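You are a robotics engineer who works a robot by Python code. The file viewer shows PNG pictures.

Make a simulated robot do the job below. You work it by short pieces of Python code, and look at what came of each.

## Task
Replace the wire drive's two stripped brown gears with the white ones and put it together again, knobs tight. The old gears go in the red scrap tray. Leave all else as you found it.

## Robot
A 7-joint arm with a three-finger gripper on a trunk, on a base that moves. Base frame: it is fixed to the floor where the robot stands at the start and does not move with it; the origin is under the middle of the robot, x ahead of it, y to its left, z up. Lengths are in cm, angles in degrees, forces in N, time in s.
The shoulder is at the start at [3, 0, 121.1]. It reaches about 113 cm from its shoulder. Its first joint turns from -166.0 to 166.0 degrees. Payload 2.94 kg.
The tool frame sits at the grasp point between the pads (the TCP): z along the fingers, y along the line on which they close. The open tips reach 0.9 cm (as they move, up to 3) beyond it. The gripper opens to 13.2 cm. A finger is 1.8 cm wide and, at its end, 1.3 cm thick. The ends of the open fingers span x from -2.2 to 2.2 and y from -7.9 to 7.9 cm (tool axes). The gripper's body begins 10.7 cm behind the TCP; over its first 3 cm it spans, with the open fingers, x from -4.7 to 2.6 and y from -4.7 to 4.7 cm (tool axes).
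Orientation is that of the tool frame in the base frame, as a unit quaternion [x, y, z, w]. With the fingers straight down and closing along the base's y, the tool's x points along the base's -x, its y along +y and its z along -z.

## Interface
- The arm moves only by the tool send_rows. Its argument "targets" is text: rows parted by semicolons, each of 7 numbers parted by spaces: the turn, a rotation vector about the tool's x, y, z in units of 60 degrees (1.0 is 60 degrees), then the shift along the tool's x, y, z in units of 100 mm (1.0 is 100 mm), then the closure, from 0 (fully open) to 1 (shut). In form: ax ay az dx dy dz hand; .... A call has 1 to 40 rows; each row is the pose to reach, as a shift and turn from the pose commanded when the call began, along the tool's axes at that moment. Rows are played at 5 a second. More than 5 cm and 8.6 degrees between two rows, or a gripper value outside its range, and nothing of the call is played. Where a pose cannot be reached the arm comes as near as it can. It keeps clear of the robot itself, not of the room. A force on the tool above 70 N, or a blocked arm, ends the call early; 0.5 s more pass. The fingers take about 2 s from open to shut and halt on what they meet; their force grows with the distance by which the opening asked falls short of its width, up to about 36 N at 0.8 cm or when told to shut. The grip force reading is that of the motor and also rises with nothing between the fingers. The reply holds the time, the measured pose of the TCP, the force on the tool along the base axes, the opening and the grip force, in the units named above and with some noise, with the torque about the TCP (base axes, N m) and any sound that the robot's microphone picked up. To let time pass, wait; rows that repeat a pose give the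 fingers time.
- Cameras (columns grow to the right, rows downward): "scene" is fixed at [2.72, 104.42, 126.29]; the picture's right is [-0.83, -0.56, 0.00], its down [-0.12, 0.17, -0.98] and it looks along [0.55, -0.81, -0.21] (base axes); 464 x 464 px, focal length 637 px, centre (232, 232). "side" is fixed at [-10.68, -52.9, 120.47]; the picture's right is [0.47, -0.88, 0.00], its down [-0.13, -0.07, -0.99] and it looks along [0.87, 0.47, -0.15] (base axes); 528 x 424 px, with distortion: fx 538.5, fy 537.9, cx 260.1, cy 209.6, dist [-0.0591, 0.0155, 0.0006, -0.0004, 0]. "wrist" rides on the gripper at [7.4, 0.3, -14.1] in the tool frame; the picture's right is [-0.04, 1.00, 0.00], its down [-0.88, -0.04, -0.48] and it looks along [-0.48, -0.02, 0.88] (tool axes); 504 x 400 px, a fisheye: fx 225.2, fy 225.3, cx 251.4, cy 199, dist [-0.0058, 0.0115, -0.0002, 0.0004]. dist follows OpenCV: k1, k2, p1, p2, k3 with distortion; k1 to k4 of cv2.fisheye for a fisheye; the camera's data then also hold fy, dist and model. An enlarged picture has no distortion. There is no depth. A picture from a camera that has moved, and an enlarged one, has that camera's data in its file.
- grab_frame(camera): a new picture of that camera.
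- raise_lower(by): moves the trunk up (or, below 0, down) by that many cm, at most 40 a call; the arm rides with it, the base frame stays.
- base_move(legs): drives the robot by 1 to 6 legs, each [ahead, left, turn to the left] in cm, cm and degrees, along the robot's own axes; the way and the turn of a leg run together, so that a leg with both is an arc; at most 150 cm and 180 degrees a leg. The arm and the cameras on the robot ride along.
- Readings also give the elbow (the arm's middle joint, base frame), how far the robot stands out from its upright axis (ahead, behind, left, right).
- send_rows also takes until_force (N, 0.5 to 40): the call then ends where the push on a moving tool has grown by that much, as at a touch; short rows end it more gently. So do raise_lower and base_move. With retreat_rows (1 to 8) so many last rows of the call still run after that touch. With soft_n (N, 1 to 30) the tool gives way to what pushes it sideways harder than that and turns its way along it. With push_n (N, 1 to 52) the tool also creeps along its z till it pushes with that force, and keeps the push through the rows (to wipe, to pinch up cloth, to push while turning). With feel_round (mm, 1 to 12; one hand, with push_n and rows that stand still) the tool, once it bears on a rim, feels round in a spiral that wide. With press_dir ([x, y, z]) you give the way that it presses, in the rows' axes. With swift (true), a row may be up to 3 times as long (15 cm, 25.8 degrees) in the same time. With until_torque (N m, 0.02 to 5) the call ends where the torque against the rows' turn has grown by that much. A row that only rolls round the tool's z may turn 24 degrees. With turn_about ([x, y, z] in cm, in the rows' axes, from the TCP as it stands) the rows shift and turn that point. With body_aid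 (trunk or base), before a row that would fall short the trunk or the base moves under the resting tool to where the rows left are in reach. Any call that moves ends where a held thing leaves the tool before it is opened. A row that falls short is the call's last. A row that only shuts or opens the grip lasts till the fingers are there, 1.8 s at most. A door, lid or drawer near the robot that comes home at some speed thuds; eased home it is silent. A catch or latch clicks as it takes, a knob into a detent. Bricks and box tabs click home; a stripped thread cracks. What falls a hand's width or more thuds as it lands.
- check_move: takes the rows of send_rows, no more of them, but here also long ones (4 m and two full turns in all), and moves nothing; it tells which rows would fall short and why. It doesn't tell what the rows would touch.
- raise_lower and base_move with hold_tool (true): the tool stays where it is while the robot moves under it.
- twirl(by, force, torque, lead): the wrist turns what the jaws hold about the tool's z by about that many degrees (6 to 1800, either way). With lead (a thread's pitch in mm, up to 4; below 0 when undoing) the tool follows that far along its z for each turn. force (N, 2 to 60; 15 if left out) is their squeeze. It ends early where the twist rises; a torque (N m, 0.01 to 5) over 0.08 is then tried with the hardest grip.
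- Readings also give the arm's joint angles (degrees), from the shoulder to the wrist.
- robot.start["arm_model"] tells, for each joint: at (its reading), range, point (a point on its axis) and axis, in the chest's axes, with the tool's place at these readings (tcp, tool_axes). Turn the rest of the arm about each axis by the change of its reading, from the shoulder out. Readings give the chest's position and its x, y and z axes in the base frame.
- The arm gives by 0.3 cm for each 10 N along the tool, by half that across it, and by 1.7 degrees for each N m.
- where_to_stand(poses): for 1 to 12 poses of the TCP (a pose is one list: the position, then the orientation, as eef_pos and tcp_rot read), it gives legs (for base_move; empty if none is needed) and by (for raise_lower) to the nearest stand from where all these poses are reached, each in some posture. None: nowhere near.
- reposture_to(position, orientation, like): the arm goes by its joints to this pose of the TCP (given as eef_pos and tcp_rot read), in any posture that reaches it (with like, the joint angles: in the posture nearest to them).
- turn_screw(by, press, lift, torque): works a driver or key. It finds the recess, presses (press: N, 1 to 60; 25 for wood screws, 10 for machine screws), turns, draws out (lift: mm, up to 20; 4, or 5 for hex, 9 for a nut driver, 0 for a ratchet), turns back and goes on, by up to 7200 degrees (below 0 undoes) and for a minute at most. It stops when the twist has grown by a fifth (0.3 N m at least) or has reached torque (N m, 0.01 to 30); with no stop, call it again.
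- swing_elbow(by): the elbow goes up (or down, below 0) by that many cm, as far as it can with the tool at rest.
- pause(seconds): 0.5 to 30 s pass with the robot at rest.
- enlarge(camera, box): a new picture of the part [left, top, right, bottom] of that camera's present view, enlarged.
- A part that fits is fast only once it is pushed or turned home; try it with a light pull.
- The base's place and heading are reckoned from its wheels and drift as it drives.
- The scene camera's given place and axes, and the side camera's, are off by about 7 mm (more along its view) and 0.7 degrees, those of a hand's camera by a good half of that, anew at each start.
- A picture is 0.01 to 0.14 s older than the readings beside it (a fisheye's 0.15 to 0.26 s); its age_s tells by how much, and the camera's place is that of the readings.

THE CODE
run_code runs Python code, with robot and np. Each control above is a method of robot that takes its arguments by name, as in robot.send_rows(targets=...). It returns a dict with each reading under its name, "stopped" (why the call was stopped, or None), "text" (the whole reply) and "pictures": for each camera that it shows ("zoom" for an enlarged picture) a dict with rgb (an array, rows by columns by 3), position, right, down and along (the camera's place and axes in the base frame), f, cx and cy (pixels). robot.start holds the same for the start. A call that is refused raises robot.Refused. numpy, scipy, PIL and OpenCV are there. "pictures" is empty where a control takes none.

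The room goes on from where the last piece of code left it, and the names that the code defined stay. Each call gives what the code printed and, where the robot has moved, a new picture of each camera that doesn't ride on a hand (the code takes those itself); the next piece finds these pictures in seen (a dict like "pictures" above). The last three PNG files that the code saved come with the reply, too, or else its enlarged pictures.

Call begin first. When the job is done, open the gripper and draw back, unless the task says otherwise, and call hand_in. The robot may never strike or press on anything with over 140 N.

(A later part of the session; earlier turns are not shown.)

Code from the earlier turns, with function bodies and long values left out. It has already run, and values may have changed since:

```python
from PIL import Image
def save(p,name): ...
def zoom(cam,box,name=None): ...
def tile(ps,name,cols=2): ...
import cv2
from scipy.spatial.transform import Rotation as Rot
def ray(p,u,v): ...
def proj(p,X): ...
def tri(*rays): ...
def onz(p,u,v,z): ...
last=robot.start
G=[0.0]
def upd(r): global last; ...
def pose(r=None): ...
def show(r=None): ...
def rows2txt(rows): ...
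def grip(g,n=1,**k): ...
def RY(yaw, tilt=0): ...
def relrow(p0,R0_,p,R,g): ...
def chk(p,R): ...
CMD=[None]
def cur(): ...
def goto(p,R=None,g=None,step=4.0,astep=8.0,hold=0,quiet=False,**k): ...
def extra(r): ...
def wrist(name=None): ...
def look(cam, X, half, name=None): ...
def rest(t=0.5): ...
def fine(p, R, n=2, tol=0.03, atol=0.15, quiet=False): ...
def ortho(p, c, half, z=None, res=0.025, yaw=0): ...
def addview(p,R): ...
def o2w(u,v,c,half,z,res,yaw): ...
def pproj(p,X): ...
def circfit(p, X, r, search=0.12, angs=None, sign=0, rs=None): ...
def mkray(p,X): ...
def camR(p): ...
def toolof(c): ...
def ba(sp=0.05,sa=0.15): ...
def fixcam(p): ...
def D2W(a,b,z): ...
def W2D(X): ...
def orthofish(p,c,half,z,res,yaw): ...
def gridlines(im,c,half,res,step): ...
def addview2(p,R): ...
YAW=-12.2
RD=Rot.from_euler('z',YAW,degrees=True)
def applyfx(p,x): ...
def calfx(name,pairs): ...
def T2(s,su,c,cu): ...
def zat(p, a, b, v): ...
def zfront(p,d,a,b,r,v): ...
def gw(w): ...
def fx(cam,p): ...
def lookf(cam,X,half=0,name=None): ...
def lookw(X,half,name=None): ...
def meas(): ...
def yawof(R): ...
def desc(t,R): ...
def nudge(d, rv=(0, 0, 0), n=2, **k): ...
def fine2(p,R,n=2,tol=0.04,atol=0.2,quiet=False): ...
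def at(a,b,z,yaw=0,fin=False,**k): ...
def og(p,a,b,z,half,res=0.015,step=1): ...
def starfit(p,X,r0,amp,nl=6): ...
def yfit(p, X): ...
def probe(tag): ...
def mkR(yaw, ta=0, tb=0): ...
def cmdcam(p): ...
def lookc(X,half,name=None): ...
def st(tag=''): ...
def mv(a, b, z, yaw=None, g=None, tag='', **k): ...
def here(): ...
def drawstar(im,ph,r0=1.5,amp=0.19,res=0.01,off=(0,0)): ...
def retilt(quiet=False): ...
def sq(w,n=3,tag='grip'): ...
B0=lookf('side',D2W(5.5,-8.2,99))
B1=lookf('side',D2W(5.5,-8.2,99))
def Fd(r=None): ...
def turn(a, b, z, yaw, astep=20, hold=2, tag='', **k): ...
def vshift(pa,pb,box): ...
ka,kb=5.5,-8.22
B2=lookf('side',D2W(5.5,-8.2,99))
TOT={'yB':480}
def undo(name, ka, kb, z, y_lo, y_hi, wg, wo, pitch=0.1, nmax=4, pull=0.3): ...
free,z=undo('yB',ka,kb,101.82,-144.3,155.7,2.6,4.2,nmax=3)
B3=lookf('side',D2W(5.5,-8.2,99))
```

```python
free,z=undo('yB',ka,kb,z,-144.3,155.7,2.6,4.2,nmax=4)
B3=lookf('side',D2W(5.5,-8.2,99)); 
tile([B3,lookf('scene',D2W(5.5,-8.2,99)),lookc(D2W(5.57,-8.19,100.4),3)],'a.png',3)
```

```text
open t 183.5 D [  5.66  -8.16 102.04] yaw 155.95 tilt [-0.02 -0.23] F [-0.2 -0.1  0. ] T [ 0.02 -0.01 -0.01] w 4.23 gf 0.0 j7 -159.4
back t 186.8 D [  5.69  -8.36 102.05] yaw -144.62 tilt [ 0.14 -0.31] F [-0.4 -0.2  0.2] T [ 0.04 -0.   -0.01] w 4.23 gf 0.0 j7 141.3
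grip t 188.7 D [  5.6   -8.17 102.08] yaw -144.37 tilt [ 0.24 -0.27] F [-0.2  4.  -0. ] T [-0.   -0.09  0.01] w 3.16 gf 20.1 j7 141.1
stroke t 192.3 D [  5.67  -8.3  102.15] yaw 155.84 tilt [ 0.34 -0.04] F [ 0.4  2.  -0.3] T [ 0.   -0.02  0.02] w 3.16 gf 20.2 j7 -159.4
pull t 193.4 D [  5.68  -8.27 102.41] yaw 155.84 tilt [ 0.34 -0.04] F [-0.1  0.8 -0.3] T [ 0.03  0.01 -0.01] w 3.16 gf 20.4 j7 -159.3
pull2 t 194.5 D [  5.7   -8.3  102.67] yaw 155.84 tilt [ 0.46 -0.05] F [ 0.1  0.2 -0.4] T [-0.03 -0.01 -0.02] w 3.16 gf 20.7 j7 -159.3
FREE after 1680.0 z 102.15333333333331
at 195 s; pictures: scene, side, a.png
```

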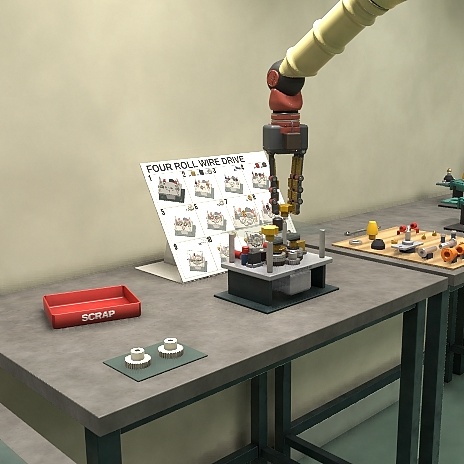

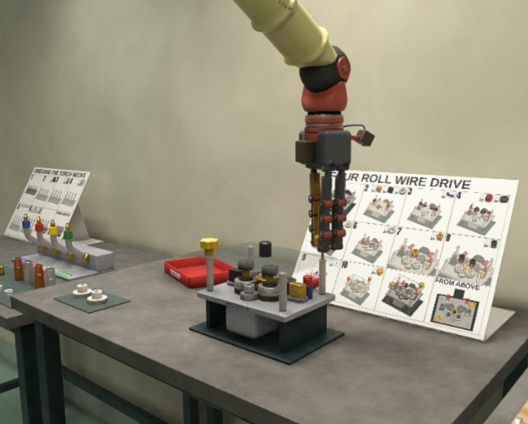

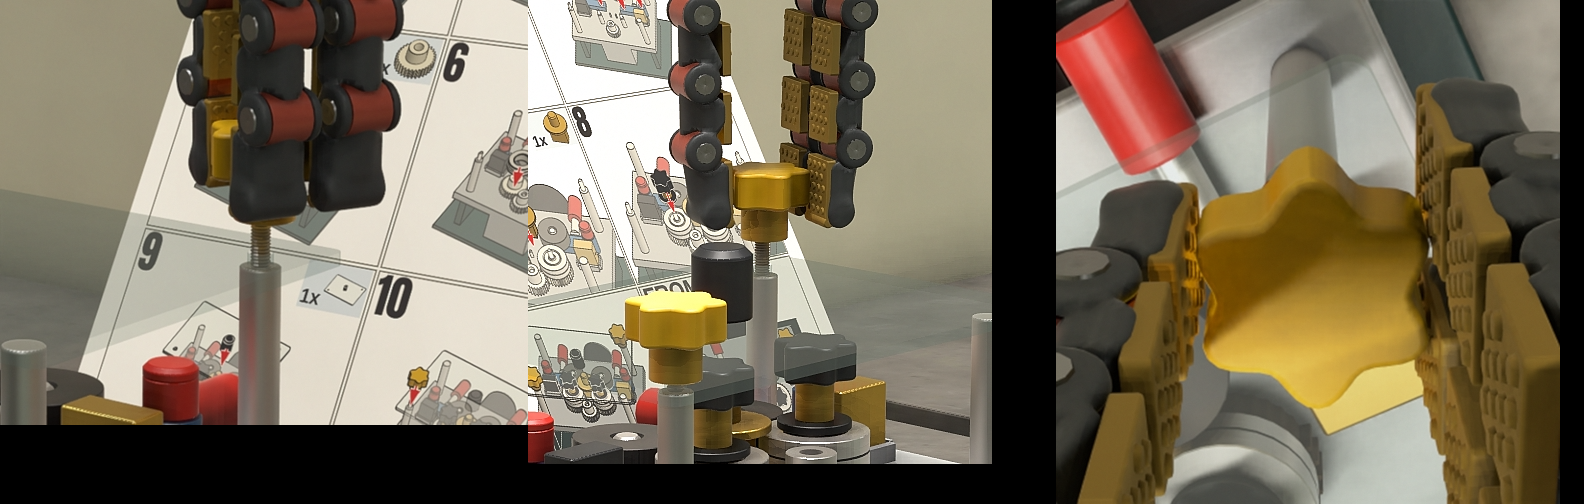

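```python
REC={}
REC['yB']=dict(a=ka,b=kb,zfree=z)
mv(ka,kb,105.0,step=1.0,tag='lift')
a1=lookf('side',D2W(5.5,-8.2,99)); a2=lookf('scene',D2W(5.5,-8.2,99))
mv(ka,kb,108); turn(ka,kb,108,0)
mv(-9,-28,108); mv(-9,-28,89.0); retilt(); mv(-9,-28,88.6,0)
def touch(z,f=3,step=0.1,tag='touch'):
    # straight down until the push grows by f; keeps the commanded x, y and lean
    p0,Rc=cur(); p=p0.copy(); p[2]=z
    n=int(np.ceil(abs(p0[2]-z)/step)); r=goto(p,Rc,step=max(step,abs(p0[2]-z)/38),until_force=f,quiet=True)
    if r['stopped']:
        zz=(pose()[0][2]+meas()[0][2])/2; CMD[0]=(np.r_[p0[:2],zz],Rc)
    rest(0.6); st(tag); return r['stopped'] is not None
touch(87.2)
tile([a1,a2,lookf('side',D2W(-9,-28,86))],'a.png',3)
```

```text
lift t 195.5 D [  5.63  -8.29 104.98] yaw 155.84 tilt [ 0.46 -0.05] F [-0.2 -0.4  0. ] T [0.02 0.02 0.01] w 3.16 gf 20.4 j7 -159.3
 t 196.8 D [  5.59  -8.33 108.1 ] yaw 155.84 tilt [ 0.46 -0.05] F [-0.4 -0.5 -0.6] T [-0.    0.01 -0.02] w 3.16 gf 20.5 j7 -159.3
 t 199.6 D [  5.51  -8.26 107.89] yaw 0.38 tilt [ 0.13 -0.1 ] F [ 0.2  0.2 -0.1] T [-0.01 -0.    0.02] w 3.16 gf 20.6 j7 -3.9
 t 201.5 D [ -8.69 -28.13 107.95] yaw 0.03 tilt [0.1  0.13] F [0.2 0.6 0.9] T [-0.03 -0.03  0.02] w 3.16 gf 20.7 j7 -22.7
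 t 203.0 D [ -8.81 -28.11  88.92] yaw -0.09 tilt [0.22 0.14] F [ 0.3 -0.  -0.2] T [-0.01  0.01  0.  ] w 3.16 gf 19.8 j7 -22.8
meas D [ -8.92 -28.1   88.89] yaw -0.10 tilt [0.13 0.05]
 t 203.5 D [ -8.71 -28.01  88.58] yaw -0.09 tilt [0.1  0.13] F [ 0.9  0.6 -0.9] T [ 0.03 -0.    0.02] w 3.16 gf 20.4 j7 -22.8
   >> stopped in row 13: the force on the tool changed by as much as was asked; the commanded pose now lies on the row's line, as far along as the tool got
touch t 207.1 D [ -8.79 -28.07  87.54] yaw -0.09 tilt [0.11 0.01] F [ 0.1  0.  -0.3] T [ 0.03 -0.    0.02] w 3.16 gf 20.6 j7 -22.9
at 207 s; pictures: scene, side, a.png
```

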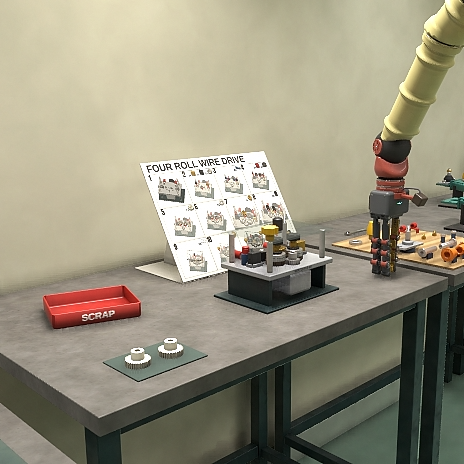

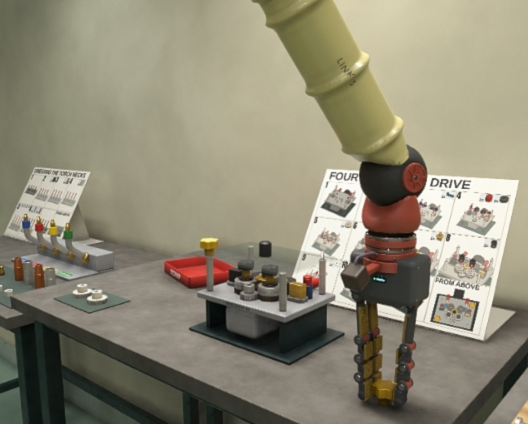

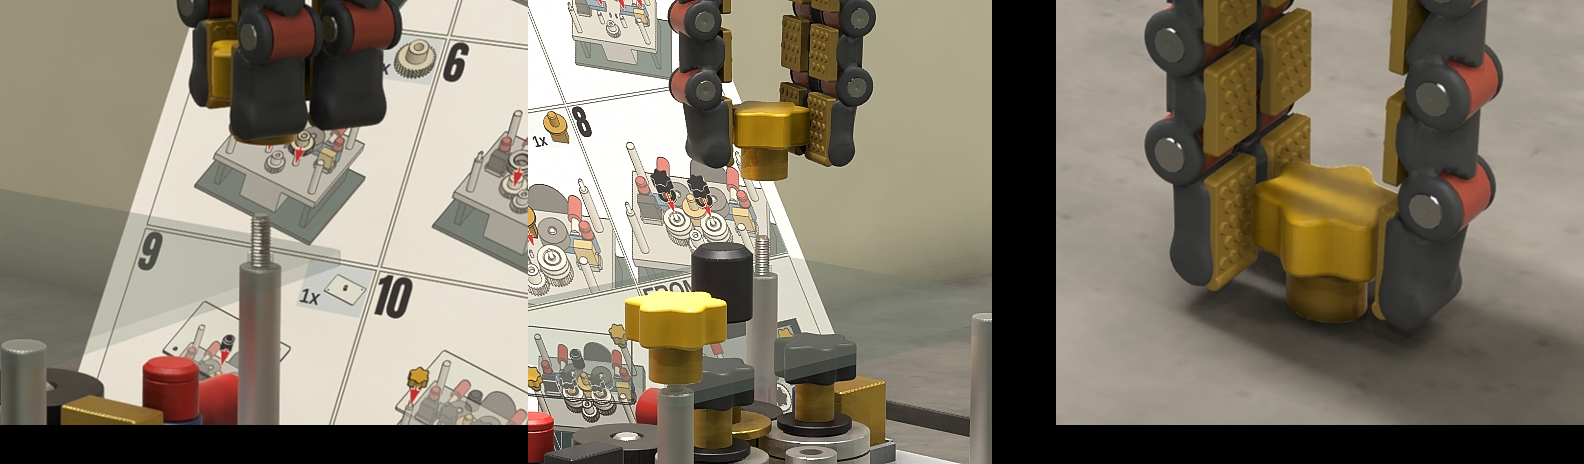

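```python
a,b,z,y=here(); mv(a,b,z-0.06,hold=4,tag='press')
REC['yB'].update(put=here())
sq(4.6,1,'open'); p1=lookc(D2W(-9,-28,86.6),3)
mv(a,b,92,step=2); mv(a,b,108)
ka,kb=-5.5,8.21
mv(ka,kb,108,-24.3); mv(ka,kb,104); retilt(); mv(ka,kb,103.8,-24.3); rest()
p=lookc(D2W(ka,kb,100.4),3); print(desc(*p['tool']))
tile([drawstar(og(p1,-9,-28,86.55,2.5,0.01),0),drawstar(og(p,ka,kb,100.4,2.5,0.01),-24.3),lookf('side',D2W(-9,-28,86))],'a.png',3)
```

```text
press t 208.2 D [ -8.78 -28.08  87.54] yaw 0.03 tilt [0.22 0.14] F [ 0.1  0.  -0.1] T [-0.03  0.01  0.01] w 3.16 gf 20.4 j7 -22.9
open t 209.6 D [ -8.72 -28.19  87.52] yaw 0.03 tilt [0.1  0.13] F [-0.2  0.4  0.3] T [ 0.02 -0.02 -0.01] w 4.65 gf 0.0 j7 -22.9
 t 210.8 D [ -8.83 -28.18  92.  ] yaw 0.03 tilt [0.1  0.13] F [-0.4  0.3 -0.8] T [ 0.01  0.02 -0.04] w 4.65 gf 0.0 j7 -22.9
 t 212.7 D [ -8.78 -27.97 108.23] yaw 0.03 tilt [0.1  0.13] F [-0.2  0.2 -0.1] T [-0.01  0.01 -0.01] w 4.65 gf 0.0 j7 -22.7
 t 215.9 D [ -5.16   8.14 107.96] yaw -23.91 tilt [ 0.2  -0.25] F [-1.   0.3 -0.7] T [-0.03  0.01  0.03] w 4.65 gf 0.0 j7 35.1
 t 216.7 D [ -5.22   8.05 104.08] yaw -23.91 tilt [ 0.2  -0.25] F [-0.5  0.1  0.3] T [ 0.01 -0.04 -0.03] w 4.65 gf 0.0 j7 35.2
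meas D [ -5.39   8.13 103.95] yaw -24.06 tilt [ 0.27 -0.26]
 t 217.5 D [ -5.26   8.15 103.64] yaw -24.05 tilt [-0.1   0.13] F [ 0.4 -0.7 -0.3] T [-0.   -0.03 -0.01] w 4.65 gf 0.1 j7 34.7
D [ -5.35   8.04 103.73] yaw -24.11 tilt [-0.17 -0.16]
at 218 s; pictures: scene, side, a.png
```

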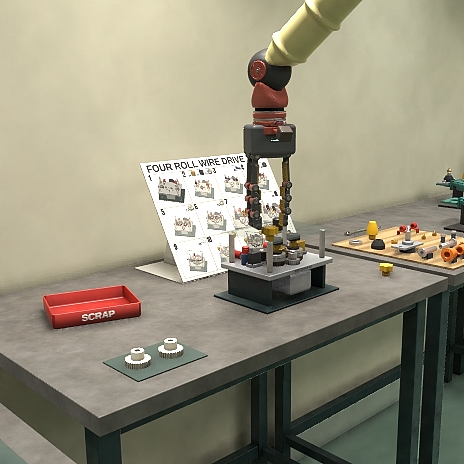

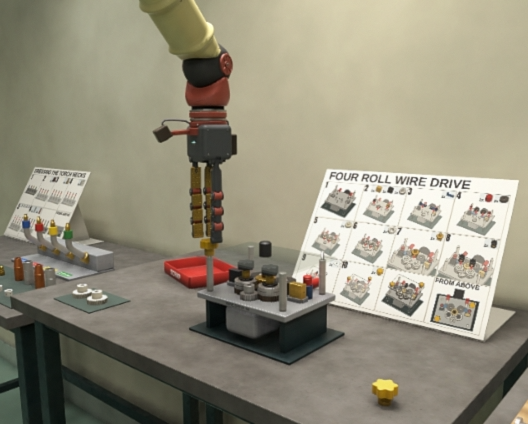

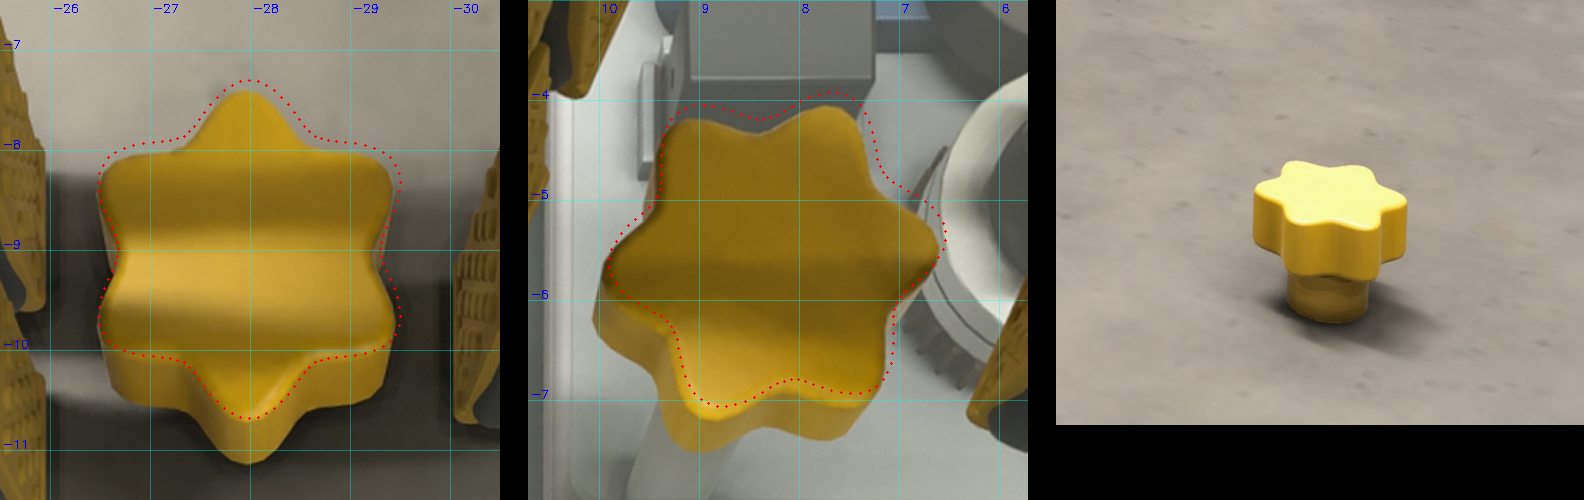

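```python
ka,kb=-5.63,8.26
mv(ka,kb,101.65,-24.3,step=1.0,until_force=6); rest()
p=lookc(D2W(ka,kb,100.4),3); im=drawstar(og(p,ka,kb,100.4,2.5,0.01),-24.3)
sq(2.4)
for y in (-20,-12,0):
    r=turn(ka,kb,101.65,y,astep=3,until_torque=1.0,tag='y%g'%y)
    if r['stopped']: break
else:
    sq(2.6); turn(ka,kb,101.7,155.7,tag='stroke'); TOT['yA']=180
tile([im,lookf('side',D2W(ka,kb,99))],'a.png',2)
```

```text
t 219.6 D [ -5.42   8.14 101.58] yaw -24.05 tilt [-0.1   0.13] F [-0.5 -0.8 -0.7] T [ 0.    0.   -0.02] w 4.65 gf 0.2 j7 34.8
grip t 222.3 D [ -5.44   8.14 101.61] yaw -24.16 tilt [-0.11  0.01] F [1.9 1.1 0.1] T [ 0.05  0.01 -0.02] w 3.18 gf 26.7 j7 35.1
y-20 t 223.2 D [ -5.44   8.14 101.62] yaw -20.10 tilt [-0.11  0.01] F [ 0.3 -0.4 -0. ] T [ 0.01 -0.05 -0.11] w 3.18 gf 26.7 j7 31.0
y-12 t 224.3 D [ -5.44   8.14 101.62] yaw -12.04 tilt [-0.23 -0.11] F [-1.6 -1.2  1.1] T [ 0.02 -0.01  0.  ] w 3.18 gf 26.6 j7 23.0
y0 t 225.6 D [ -5.42   8.12 101.62] yaw -0.09 tilt [-0.1  -0.13] F [ 0.  -2.9  1.6] T [ 0.03 -0.01 -0.01] w 3.18 gf 27.2 j7 11.0
grip t 227.0 D [ -5.42   8.12 101.62] yaw -0.09 tilt [-0.1  -0.13] F [ 0.6 -3.   1.8] T [-0.02 -0.05  0.03] w 3.18 gf 19.1 j7 11.0
stroke t 229.1 D [ -5.26   8.31 101.62] yaw 155.58 tilt [ 0.11 -0.01] F [ 3.7 -0.4  0.4] T [-0.03  0.01 -0.06] w 3.18 gf 18.7 j7 -144.7
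at 229 s; pictures: scene, side, a.png
```

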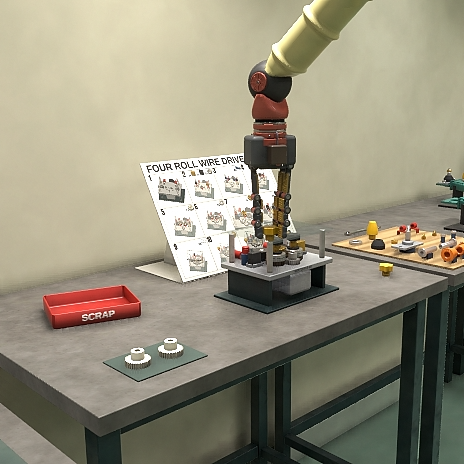

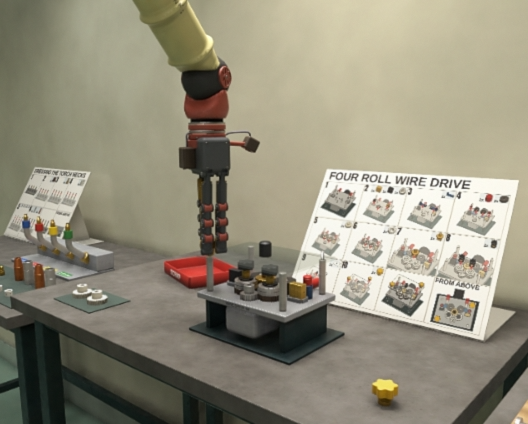

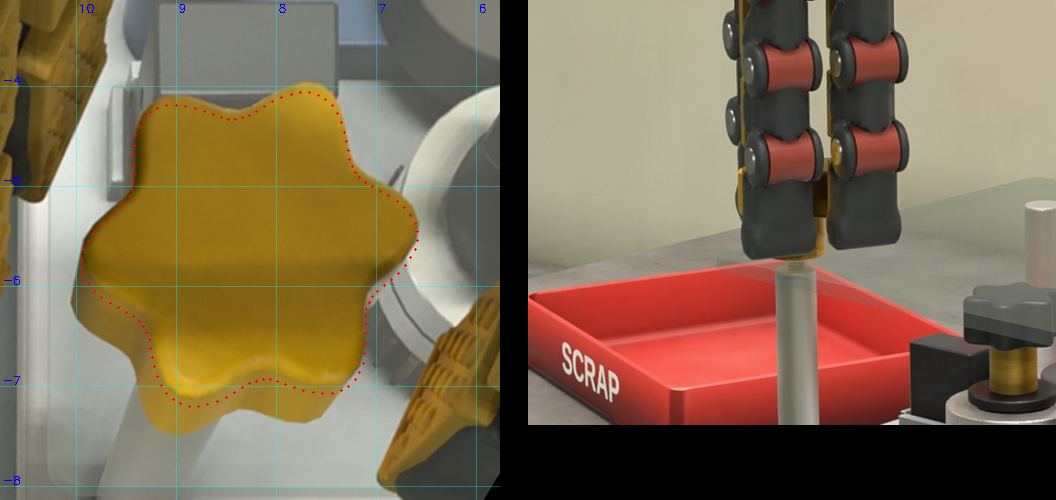

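```python
ka,kb=-5.57,8.24
mv(ka,kb,101.7,hold=3)
free,z=undo('yA',ka,kb,101.7,-144.3,155.7,2.6,4.2,nmax=7)
tile([lookf('side',D2W(ka,kb,99)),lookf('scene',D2W(ka,kb,99))],'a.png',2)
```

```text
t 230.3 D [ -5.26   8.3  101.62] yaw 155.84 tilt [-0.01 -0.11] F [ 3.3 -0.2 -0.2] T [-0.14 -0.13 -0.05] w 3.18 gf 18.7 j7 -144.9
open t 232.1 D [ -5.36   8.14 101.69] yaw 155.84 tilt [-0.01 -0.11] F [ 0.  -0.1 -0.1] T [-0.03 -0.02  0.03] w 4.22 gf 0.1 j7 -144.9
back t 235.6 D [ -5.41   8.14 101.63] yaw -144.37 tilt [-0.14  0.31] F [-0.3  0.4 -0.1] T [0.02 0.   0.03] w 4.22 gf 0.1 j7 154.8
grip t 237.4 D [ -5.45   8.16 101.58] yaw -144.26 tilt [-0.24  0.27] F [-1.4 -0.6 -0.1] T [-0.02 -0.02  0.  ] w 3.12 gf 19.3 j7 154.9
stroke t 240.9 D [ -5.41   8.17 101.67] yaw 155.73 tilt [-0.1   0.13] F [ 1.4  1.5 -0. ] T [ 0.08 -0.02  0.02] w 3.12 gf 19.8 j7 -145.2
pull t 242.0 D [ -5.41   8.17 101.67] yaw 155.73 tilt [-0.09  0.24] F [ 3.5  1.6 -5.9] T [ 0.03 -0.06  0.  ] w 3.12 gf 19.8 j7 -145.2
relax t 242.5 D [ -5.41   8.17 101.67] yaw 155.73 tilt [-0.09  0.24] F [ 3.8  1.7 -0.8] T [ 0.   -0.02  0.02] w 3.12 gf 19.4 j7 -145.1
open t 244.0 D [ -5.37   8.17 101.83] yaw 155.73 tilt [-0.1   0.13] F [-0.1 -0.2  0. ] T [0.01 0.02 0.03] w 4.24 gf 0.1 j7 -145.1
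back t 247.5 D [ -5.38   8.16 101.81] yaw -144.48 tilt [-0.36 -0.03] F [-0.4 -0.3 -0.1] T [-0.01 -0.02 -0.01] w 4.24 gf 0.0 j7 155.1
grip t 249.1 D [ -5.36   8.2  101.84] yaw -144.37 tilt [-0.14  0.31] F [1.  1.  2.1] T [-0.06  0.03 -0.02] w 3.16 gf 20.1 j7 154.9
stroke t 252.5 D [ -5.35   8.22 101.7 ] yaw 155.73 tilt [0.02 0.23] F [1.2 1.3 1.9] T [ 0.04 -0.05  0.04] w 3.16 gf 20.0 j7 -145.2
pull t 253.6 D [ -5.35   8.22 101.7 ] yaw 155.73 tilt [0.02 0.23] F [ 3.3  1.6 -3.9] T [ 0.06 -0.05  0.02] w 3.16 gf 19.6 j7 -145.2
relax t 254.1 D [ -5.35   8.22 101.7 ] yaw 155.73 tilt [0.02 0.23] F [ 2.5  1.6 -0.2] T [0.08 0.03 0.03] w 3.16 gf 19.8 j7 -145.2
open t 255.5 D [ -5.49   8.21 101.77] yaw 155.73 tilt [0.01 0.11] F [0.3 0.1 0.1] T [ 0.01 -0.04  0.01] w 4.26 gf 0.0 j7 -145.1
back t 258.8 D [ -5.25   8.19 101.85] yaw -144.26 tilt [-0.51  0.02] F [ 0.4 -0.3  0. ] T [0.01 0.   0.02] w 4.26 gf 0.0 j7 155.0
grip t 260.5 D [ -5.47   8.18 101.74] yaw -144.37 tilt [-0.15  0.06] F [-1.5 -0.8  0.1] T [ 0.04 -0.03  0.02] w 3.13 gf 19.7 j7 155.1
stroke t 263.9 D [ -5.39   8.27 101.79] yaw 155.73 tilt [0.01 0.11] F [0.5 2.  0. ] T [ 0.09 -0.02  0.03] w 3.13 gf 20.0 j7 -145.2
pull t 265.0 D [ -5.39   8.27 101.79] yaw 155.73 tilt [0.01 0.11] F [ 2.2  1.9 -7. ] T [ 0.07 -0.08  0.01] w 3.13 gf 20.0 j7 -145.2
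relax t 265.5 D [ -5.39   8.27 101.79] yaw 155.73 tilt [0.01 0.11] F [1.9 3.2 0.8] T [ 0.05  0.   -0.02] w 3.13 gf 20.6 j7 -145.2
open t 267.0 D [ -5.38   8.12 102.03] yaw 155.73 tilt [0.01 0.11] F [ 0.1 -0.2 -0.2] T [-0.01  0.01  0.02] w 4.26 gf 0.0 j7 -145.2
back t 270.5 D [ -5.47   8.25 101.89] yaw -144.15 tilt [-0.42 -0.19] F [-0.2 -0.4 -0.1] T [-0.01  0.01 -0.01] w 4.26 gf 0.0 j7 154.9
grip t 272.6 D [ -5.49   8.2  101.92] yaw -144.15 tilt [-0.36 -0.04] F [-1.2 -0.6  0.2] T [-0.01  0.02 -0.02] w 3.13 gf 20.6 j7 154.8
stroke t 276.1 D [ -5.37   8.36 101.97] yaw 155.73 tilt [-0.09  0.24] F [0.5 1.  1.3] T [-0.    0.01 -0.02] w 3.13 gf 20.4 j7 -145.2
pull t 277.2 D [ -5.37   8.36 101.98] yaw 155.73 tilt [-0.09  0.24] F [ 2.6  1.3 -5.2] T [ 0.05 -0.12  0.01] w 3.13 gf 19.7 j7 -145.1
relax t 277.7 D [ -5.38   8.36 101.97] yaw 155.73 tilt [0.02 0.23] F [ 2.2  0.9 -0.3] T [ 0.06 -0.02  0.01] w 3.13 gf 20.9 j7 -145.1
open t 279.1 D [ -5.5    8.31 101.96] yaw 155.73 tilt [-0.1   0.13] F [ 0.1 -0.1  0.2] T [ 0.01 -0.01  0.01] w 4.22 gf 0.0 j7 -145.0
back t 282.8 D [ -5.36   8.1  101.97] yaw -144.26 tilt [-0.36 -0.03] F [-0.3  0.   0.1] T [-0.01 -0.01 -0.01] w 4.22 gf 0.1 j7 155.1
grip t 284.7 D [ -5.34   8.16 102.01] yaw -144.37 tilt [-0.09  0.21] F [ 1.1  1.1 -0. ] T [-0.04  0.   -0.02] w 3.16 gf 20.2 j7 155.0
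stroke t 288.6 D [ -5.31   8.32 101.95] yaw 155.84 tilt [-0.01 -0.11] F [ 1.6  1.3 -0.2] T [ 0.03 -0.06 -0.03] w 3.16 gf 20.1 j7 -145.0
pull t 289.7 D [ -5.54   8.31 102.3 ] yaw 155.73 tilt [-0.01 -0.11] F [ 1.   0.9 -0.1] T [ 0.04 -0.03 -0.02] w 3.16 gf 20.1 j7 -144.9
pull2 t 290.8 D [ -5.45   8.35 102.6 ] yaw 155.73 tilt [-0.13 -0.1 ] F [ 0.2 -0.  -0.5] T [-0.04  0.01 -0.01] w 3.16 gf 20.1 j7 -144.8
FREE after 1680.0 z 102.11666666666665
at 291 s; pictures: scene, side, a.png
```

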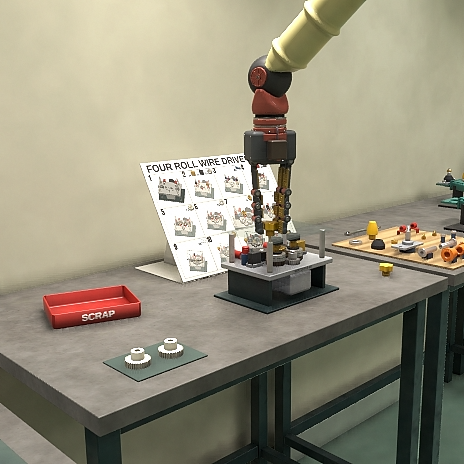

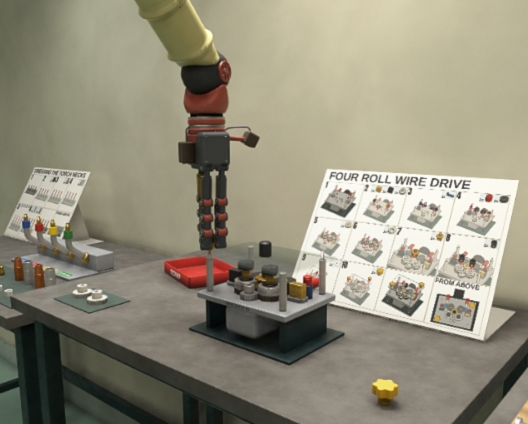

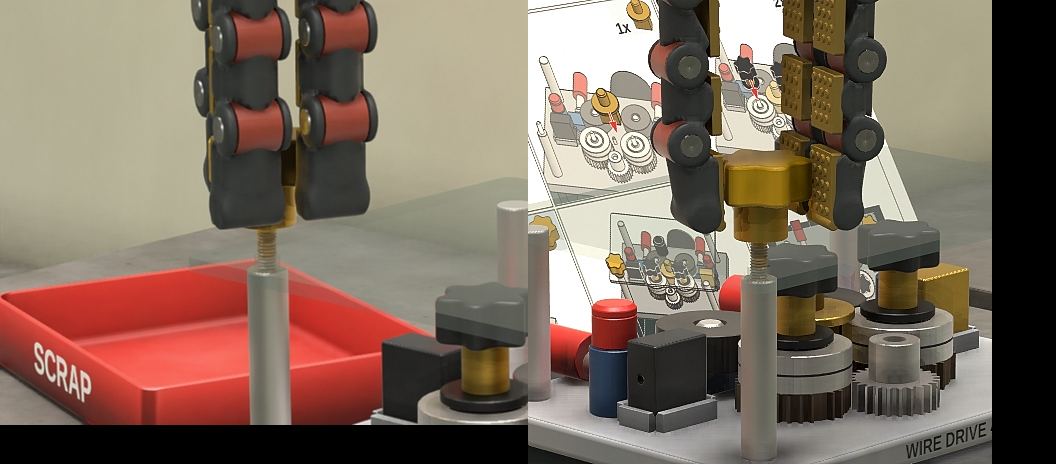

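```python
REC['yA']=dict(a=ka,b=kb,zfree=z)
mv(ka,kb,105.0,step=1.0,tag='lift'); mv(ka,kb,109); turn(ka,kb,109,0)
mv(-9,-19.5,109); mv(-9,-19.5,89.0); retilt(); mv(-9,-19.5,88.4,0)
touch(87.1); a,b,z,y=here(); REC['yA'].update(put=here())
sq(4.6,1,'open'); mv(a,b,92,step=2); mv(a,b,108,g=gw(7))
mv(2,8.2,105); rest(); hA=lookc(D2W(-5.5,8.2,97.7),1.5); 
mv(13,-8.2,105); rest(); hB=lookc(D2W(5.5,-8.2,97.7),1.5)
mv(0,0,105.5); retilt(); mv(0,0,104,0,g=gw(3.6)); rest(); hh=lookc(D2W(0,0,100.3),2.5)
tile([og(hA,-5.5,8.2,97.7,1.5,0.006,0.5),og(hB,5.5,-8.2,97.7,1.5,0.006,0.5),og(hh,0,0,100.36,1.5,0.006,0.5)],'a.png',3)
```

```text
lift t 291.8 D [ -5.42   8.17 104.88] yaw 155.73 tilt [-0.02 -0.23] F [-0.4  0.   0.1] T [ 0.01 -0.02  0.02] w 3.16 gf 19.5 j7 -144.8
 t 293.0 D [ -5.62   8.18 109.02] yaw 155.73 tilt [-0.01 -0.11] F [ 0.3 -0.6  0.1] T [ 0.01 -0.02 -0.02] w 3.16 gf 20.3 j7 -144.8
 t 295.8 D [ -5.4    8.21 108.92] yaw 0.38 tilt [-0.34 -0.04] F [ 0.2  0.1 -0.3] T [-0.03 -0.02 -0.03] w 3.16 gf 20.7 j7 10.4
 t 298.4 D [ -8.8  -19.74 108.99] yaw -0.20 tilt [0.11 0.01] F [ 0.4  0.5 -1.3] T [0.01 0.   0.  ] w 3.16 gf 20.1 j7 -15.3
 t 300.4 D [ -8.77 -19.56  88.8 ] yaw -0.20 tilt [0. 0.] F [-0.3  0.4  0.1] T [ 0.01 -0.01  0.  ] w 3.16 gf 20.2 j7 -15.2
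meas D [ -8.97 -19.43  88.85] yaw -0.09 tilt [-0.16  0.11]
 t 301.7 D [ -8.95 -19.42  88.19] yaw -0.20 tilt [0.11 0.01] F [-0.6  0.9 -0.6] T [-0.   -0.03 -0.02] w 3.16 gf 20.0 j7 -15.3
   >> stopped in row 11: the force on the tool changed by as much as was asked; the commanded pose now lies on the row's line, as far along as the tool got
touch t 305.0 D [ -8.88 -19.52  87.54] yaw -0.20 tilt [0.11 0.01] F [ 0.   0.1 -0.1] T [-0.01 -0.02 -0.01] w 3.16 gf 20.0 j7 -15.3
open t 306.4 D [ -8.85 -19.42  87.49] yaw -0.20 tilt [0. 0.] F [-0.  -0.1 -0.2] T [0.01 0.   0.01] w 4.66 gf 0.0 j7 -15.3
 t 307.5 D [ -8.89 -19.57  91.94] yaw -0.20 tilt [0. 0.] F [-0.4  0.7  0.1] T [-0.01  0.01 -0.02] w 4.66 gf 0.0 j7 -15.2
 t 308.7 D [ -8.95 -19.42 108.13] yaw -0.20 tilt [0.11 0.01] F [1.  0.2 0.7] T [-0.01 -0.02  0.  ] w 7.05 gf 0.1 j7 -15.2
 t 311.3 D [  2.31   8.29 104.95] yaw -0.20 tilt [0. 0.] F [-0.7 -0.2  0.5] T [-0.01 -0.01  0.03] w 7.05 gf 0.0 j7 9.6
 t 314.0 D [ 13.13  -8.24 104.88] yaw 0.03 tilt [-0.1  -0.13] F [ 0.  -0.2  0.1] T [ 0.02 -0.02  0.02] w 7.05 gf 0.1 j7 -3.2
 t 316.5 D [  0.12   0.06 105.6 ] yaw 0.03 tilt [-0.09 -0.24] F [ 0.1 -0.4  0.3] T [ 0.01  0.02 -0.01] w 7.05 gf 0.1 j7 3.3
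meas D [  0.07   0.07 105.56] yaw 0.02 tilt [-0.17  0.01]
 t 318.1 D [  0.1   -0.03 104.11] yaw 0.03 tilt [-0.2  -0.25] F [ 0.1 -0.4  0.1] T [0.03 0.03 0.02] w 3.64 gf 0.0 j7 3.3
at 319 s; pictures: scene, side, a.png
```

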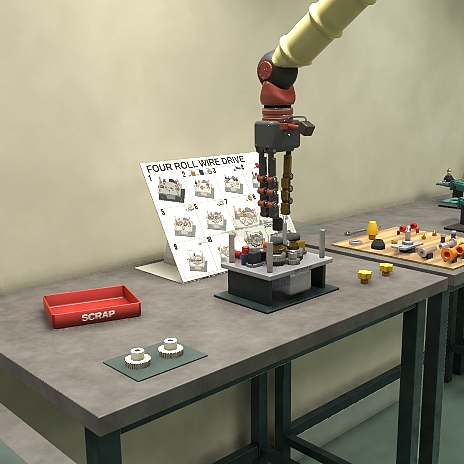

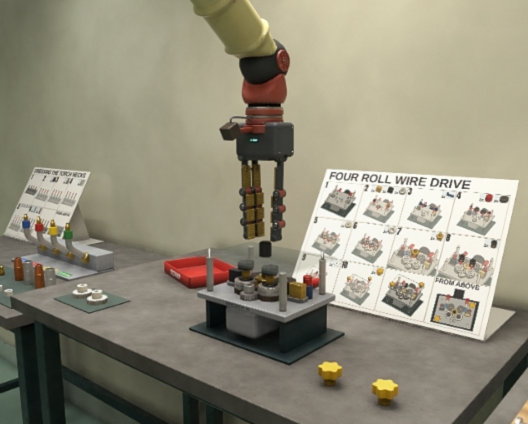

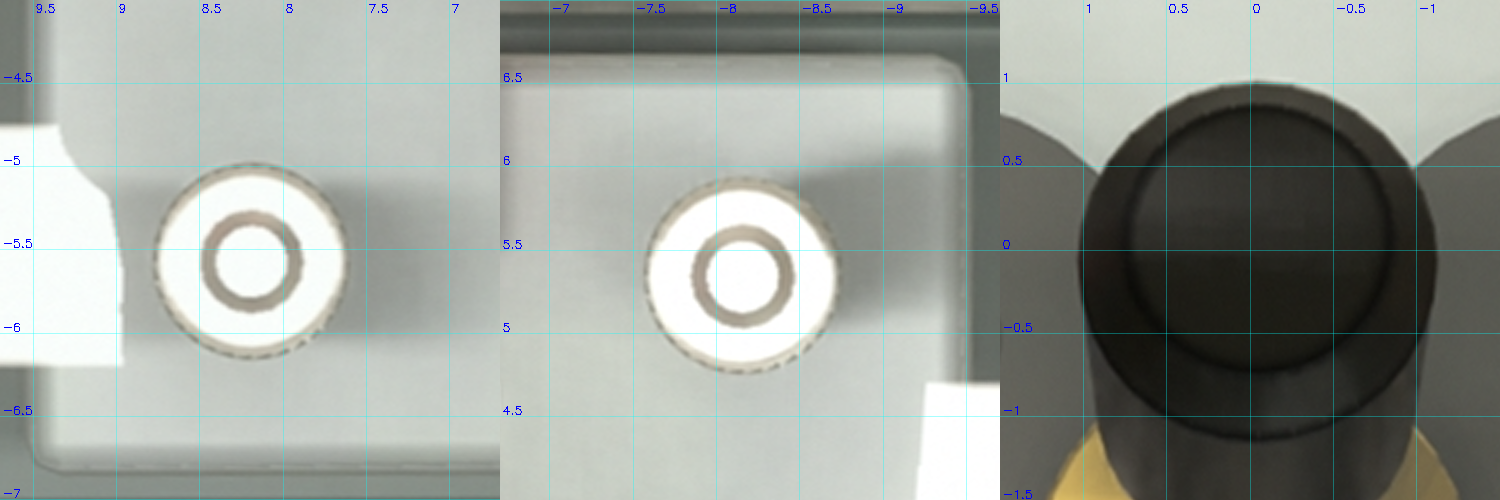

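```python
mv(0.05,-0.05,101.2,0,step=1.0,until_force=6); rest()
sq(1.4)
c0=lookc(D2W(0,0,98),12); cs0=lookf('side',D2W(0,0,97),13); cc0=lookf('scene',D2W(0,0,97),13)
REC['cover']=dict(take=here(),img=c0)
for z in (101.4,101.8,102.4,103.2):
    r=mv(0.05,-0.05,z,step=0.2,until_force=10,hold=2)
    if r['stopped']: break
tile([c0,lookf('side',D2W(0,0,97),13),lookf('scene',D2W(0,0,97),13)],'a.png',3)
```

```text
t 320.2 D [  0.13   0.05 101.24] yaw 0.03 tilt [-0.2  -0.25] F [-0.1 -0.4 -0.2] T [-0.01  0.01  0.  ] w 3.64 gf 0.0 j7 3.3
grip t 322.9 D [  0.23  -0.05 101.17] yaw 0.03 tilt [ 0.13 -0.1 ] F [-0.2 -0.1  0.2] T [ 0.01 -0.03  0.  ] w 2.14 gf 26.7 j7 3.3
 t 324.0 D [  0.16   0.01 101.33] yaw 0.03 tilt [ 0.01 -0.11] F [-0.3  0.4 -0. ] T [0.   0.03 0.03] w 2.14 gf 27.6 j7 3.3
 t 325.0 D [  0.23  -0.   101.75] yaw 0.03 tilt [ 0.13 -0.1 ] F [-0.2  0.3 -1.6] T [ 0.02 -0.03 -0.02] w 2.14 gf 27.2 j7 3.3
 t 326.2 D [  0.18   0.03 102.4 ] yaw 0.03 tilt [ 0.13 -0.1 ] F [-0.4 -0.2 -1.4] T [-0.04  0.   -0.02] w 2.14 gf 26.9 j7 3.3
 t 327.6 D [  0.07  -0.19 103.19] yaw 0.03 tilt [ 0.13 -0.1 ] F [-0.2 -0.  -1.2] T [ 0.   -0.01  0.04] w 2.14 gf 27.2 j7 3.2
at 328 s; pictures: scene, side, a.png
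```

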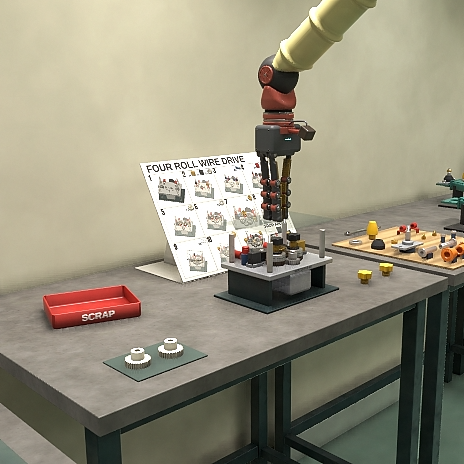

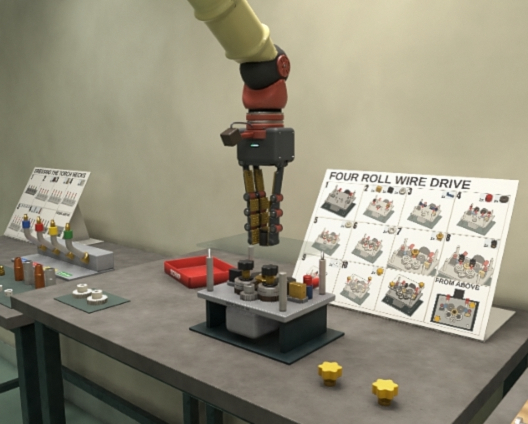

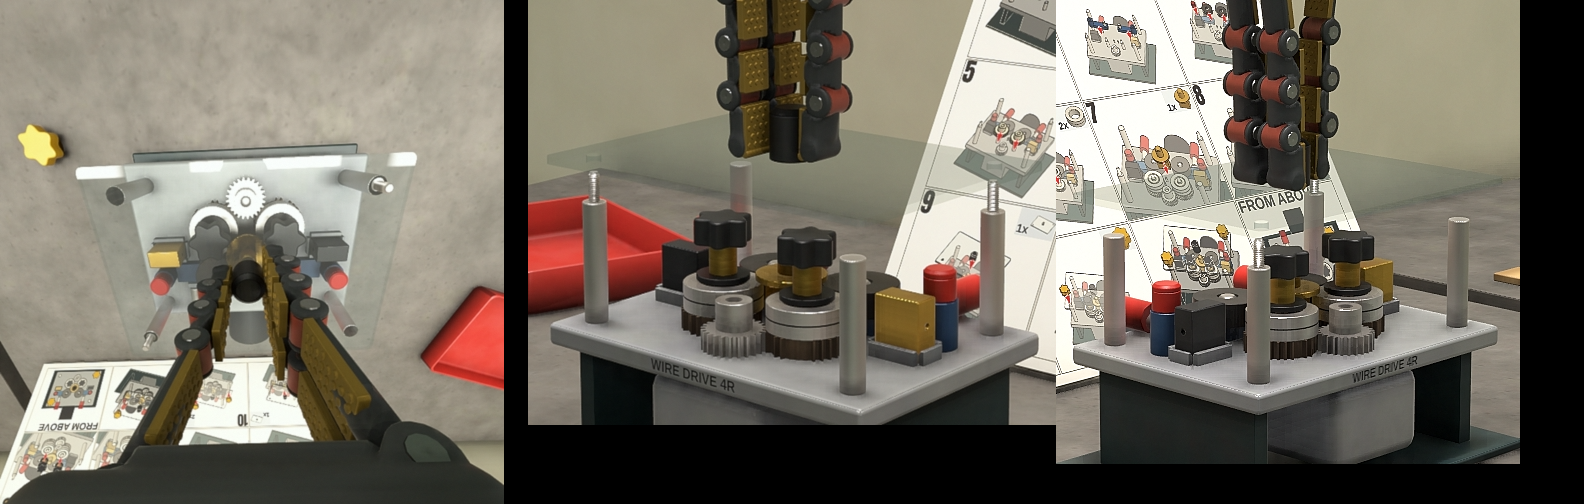

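```python
def coverpics():
    return [lookf('side',D2W(-5.5,8.2,99)),lookf('scene',D2W(-5.5,8.2,99)),lookf('side',D2W(5.5,-8.2,99)),lookf('scene',D2W(5.5,-8.2,99))]
def crop(p,X,h=60,s=3):
    u,v=pproj(p,X); M=np.array([[s,0,h*s-u*s],[0,s,h*s-v*s]])
    return cv2.warpAffine(np.asarray(p['rgb']).astype(np.uint8),M,(2*h*s,2*h*s),flags=cv2.INTER_CUBIC)
cp=coverpics(); REC['cover']['hover']=cp
REC['cover']['hoverw']=[lookc(D2W(a,b,99.5),3) for a,b in ((-6,8.7),(-6,-8.7),(6,8.7),(6,-8.7))]; REC['cover']['hoverpose']=cur()
tile([crop(cp[0],D2W(-5.5,8.2,99)),crop(cp[1],D2W(-5.5,8.2,99)),crop(cp[2],D2W(5.5,-8.2,99)),crop(cp[3],D2W(5.5,-8.2,99))],'a.png',4)
tile([og(p,a,b,99.5,2.5,0.0125) for p,(a,b) in zip(REC['cover']['hoverw'],((-6,8.7),(-6,-8.7),(6,8.7),(6,-8.7)))],'b.png',4)
mv(0.05,-0.05,106,step=1.5); mv(5,-24.5,106,step=2.5); mv(5,-24.5,89.5,step=2.5); retilt(); mv(5,-24.5,88.7,0)
tile([lookf('side',D2W(3,-22,87),16),lookc(D2W(3,-24.5,85),14)],'c.png',2)
```

```text
t 328.5 D [  0.18  -0.13 105.92] yaw 0.03 tilt [ 0.13 -0.1 ] F [ 0.1 -0.7 -1.7] T [-0.04 -0.01 -0.02] w 2.14 gf 26.9 j7 3.3
 t 331.0 D [  5.13 -24.49 106.11] yaw 0.03 tilt [ 0.13 -0.1 ] F [ 0.7  0.4 -0.8] T [-0.01  0.01 -0.01] w 2.14 gf 27.5 j7 -15.9
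 t 333.5 D [  5.35 -24.44  89.43] yaw 0.03 tilt [0. 0.] F [ 0.3  0.4 -1.3] T [-0.02 -0.   -0.02] w 2.14 gf 27.2 j7 -15.8
meas D [  5.2  -24.49  89.41] yaw 0.03 tilt [-0.02 -0.15]
 t 334.8 D [  5.23 -24.49  88.73] yaw 0.03 tilt [0.11 0.01] F [ 0.3 -0.3 -0.8] T [0.   0.04 0.01] w 2.14 gf 26.9 j7 -15.8
at 335 s; pictures: scene, side, a.png, b.png, c.png
```

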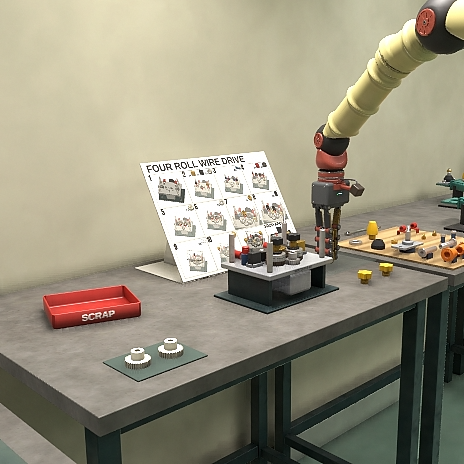

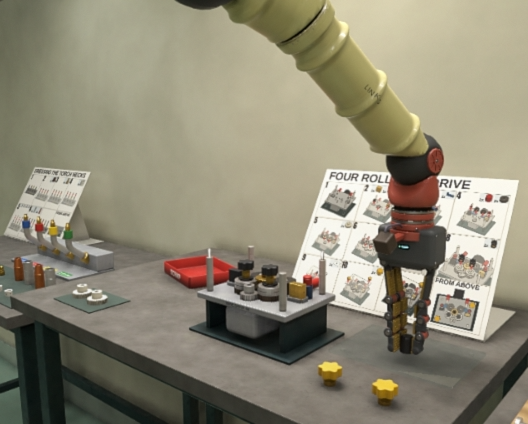

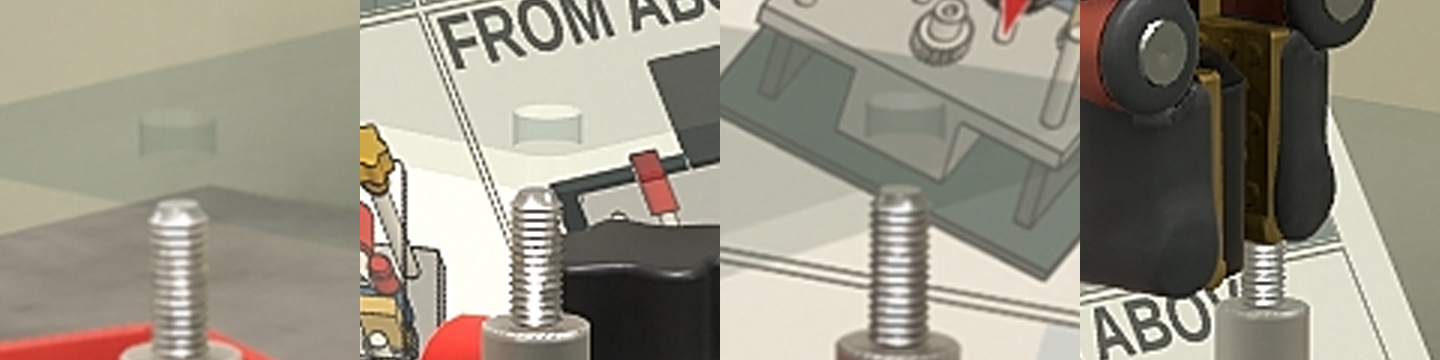

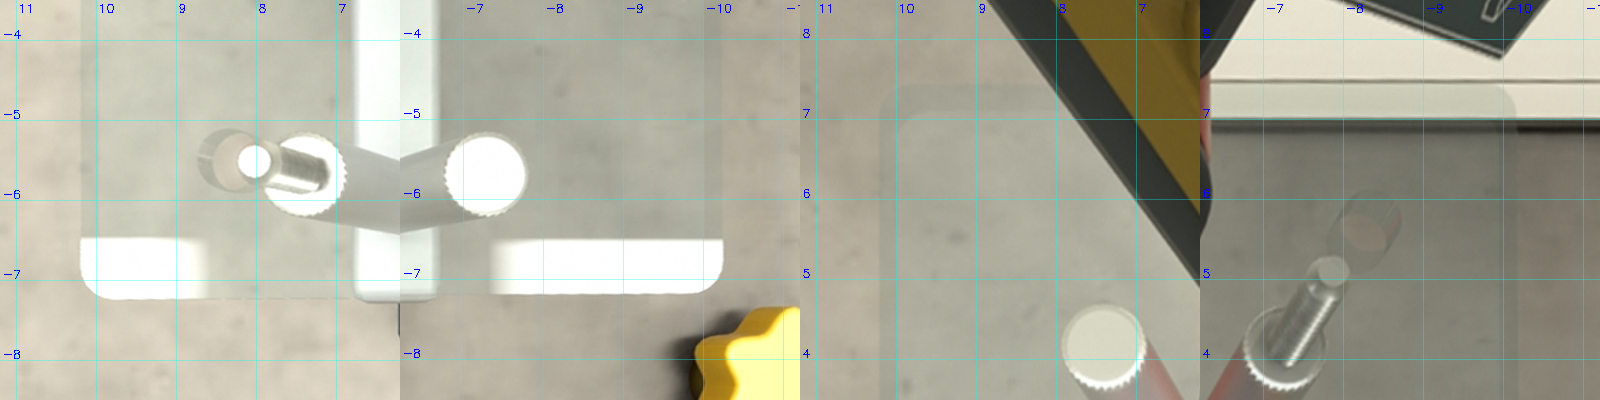

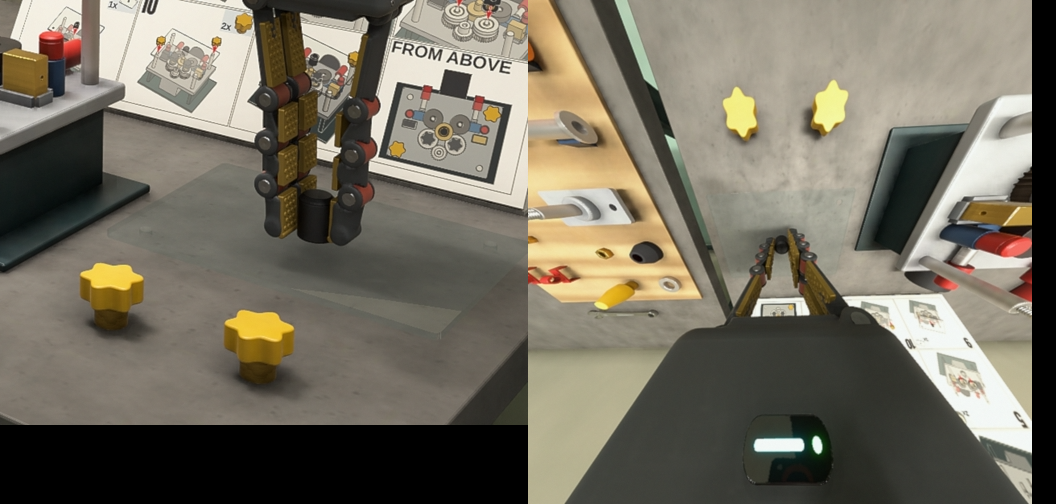

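```python
touch(87.0,f=4); a,b,z,y=here(); REC['cover'].update(put=here())
sq(3.8,1,'open'); mv(a,b,92,step=2); mv(a,b,106,g=gw(8))
mv(5.4,2.7,103.5); rest(); qL=lookc(D2W(-2.1,2.7,95),4.5)
mv(5.4,-2.7,103.5); rest(); qR=lookc(D2W(-2.1,-2.7,95),4.5)
mv(7.5,0,103.5); rest(); qC=lookc(D2W(0,0,94),7)
tile([og(qL,-2.1,2.7,96.7,3,0.01),og(qR,-2.1,-2.7,96.7,3,0.01)],'a.png')
Image.fromarray(og(qC,0,0,93.3,7,0.014)).save('b.png')
s1=lookf('side',D2W(0,0,94)); s2=lookf('scene',D2W(0,0,94))
tile([cv2.resize(np.asarray(p['rgb']).astype(np.uint8),None,fx=1.7,fy=1.7,interpolation=cv2.INTER_CUBIC) for p in (s1,s2)],'c.png')
```

```text
>> stopped in row 16: the force on the tool changed by as much as was asked; the commanded pose now lies on the row's line, as far along as the tool got
touch t 339.1 D [  5.28 -24.51  87.56] yaw 0.03 tilt [0.11 0.01] F [-0.   0.5  0.4] T [-0.   -0.04  0.  ] w 2.14 gf 27.2 j7 -15.9
open t 340.6 D [  5.35 -24.56  87.49] yaw 0.03 tilt [-0.11 -0.01] F [ 0.3 -0.3  0.2] T [-0.    0.01  0.04] w 3.87 gf 0.1 j7 -15.9
 t 341.7 D [  5.21 -24.46  91.92] yaw 0.03 tilt [-0.11 -0.01] F [0.2 0.1 0.7] T [ 0.01  0.01 -0.02] w 3.87 gf 0.0 j7 -16.0
 t 343.5 D [  5.14 -24.57 106.04] yaw 0.03 tilt [0.46 0.05] F [-0.6  0.2 -0.2] T [ 0.01  0.   -0.02] w 7.98 gf 0.0 j7 -16.3
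 t 345.9 D [  5.49   2.88 103.54] yaw 0.03 tilt [-0.01  0.11] F [0.3 0.2 0.4] T [-0.01 -0.   -0.01] w 7.98 gf 0.0 j7 5.0
 t 347.4 D [  5.48  -2.76 103.42] yaw 0.03 tilt [0.1  0.13] F [-0.1 -0.4 -0.7] T [-0.03 -0.02  0.  ] w 7.98 gf 0.0 j7 0.5
 t 348.6 D [  7.63  -0.07 103.56] yaw 0.03 tilt [0. 0.] F [ 0.5 -0.3  0.9] T [ 0.04 -0.02 -0.01] w 7.98 gf 0.1 j7 2.7
at 349 s; pictures: scene, side, a.png, b.png, c.png
```

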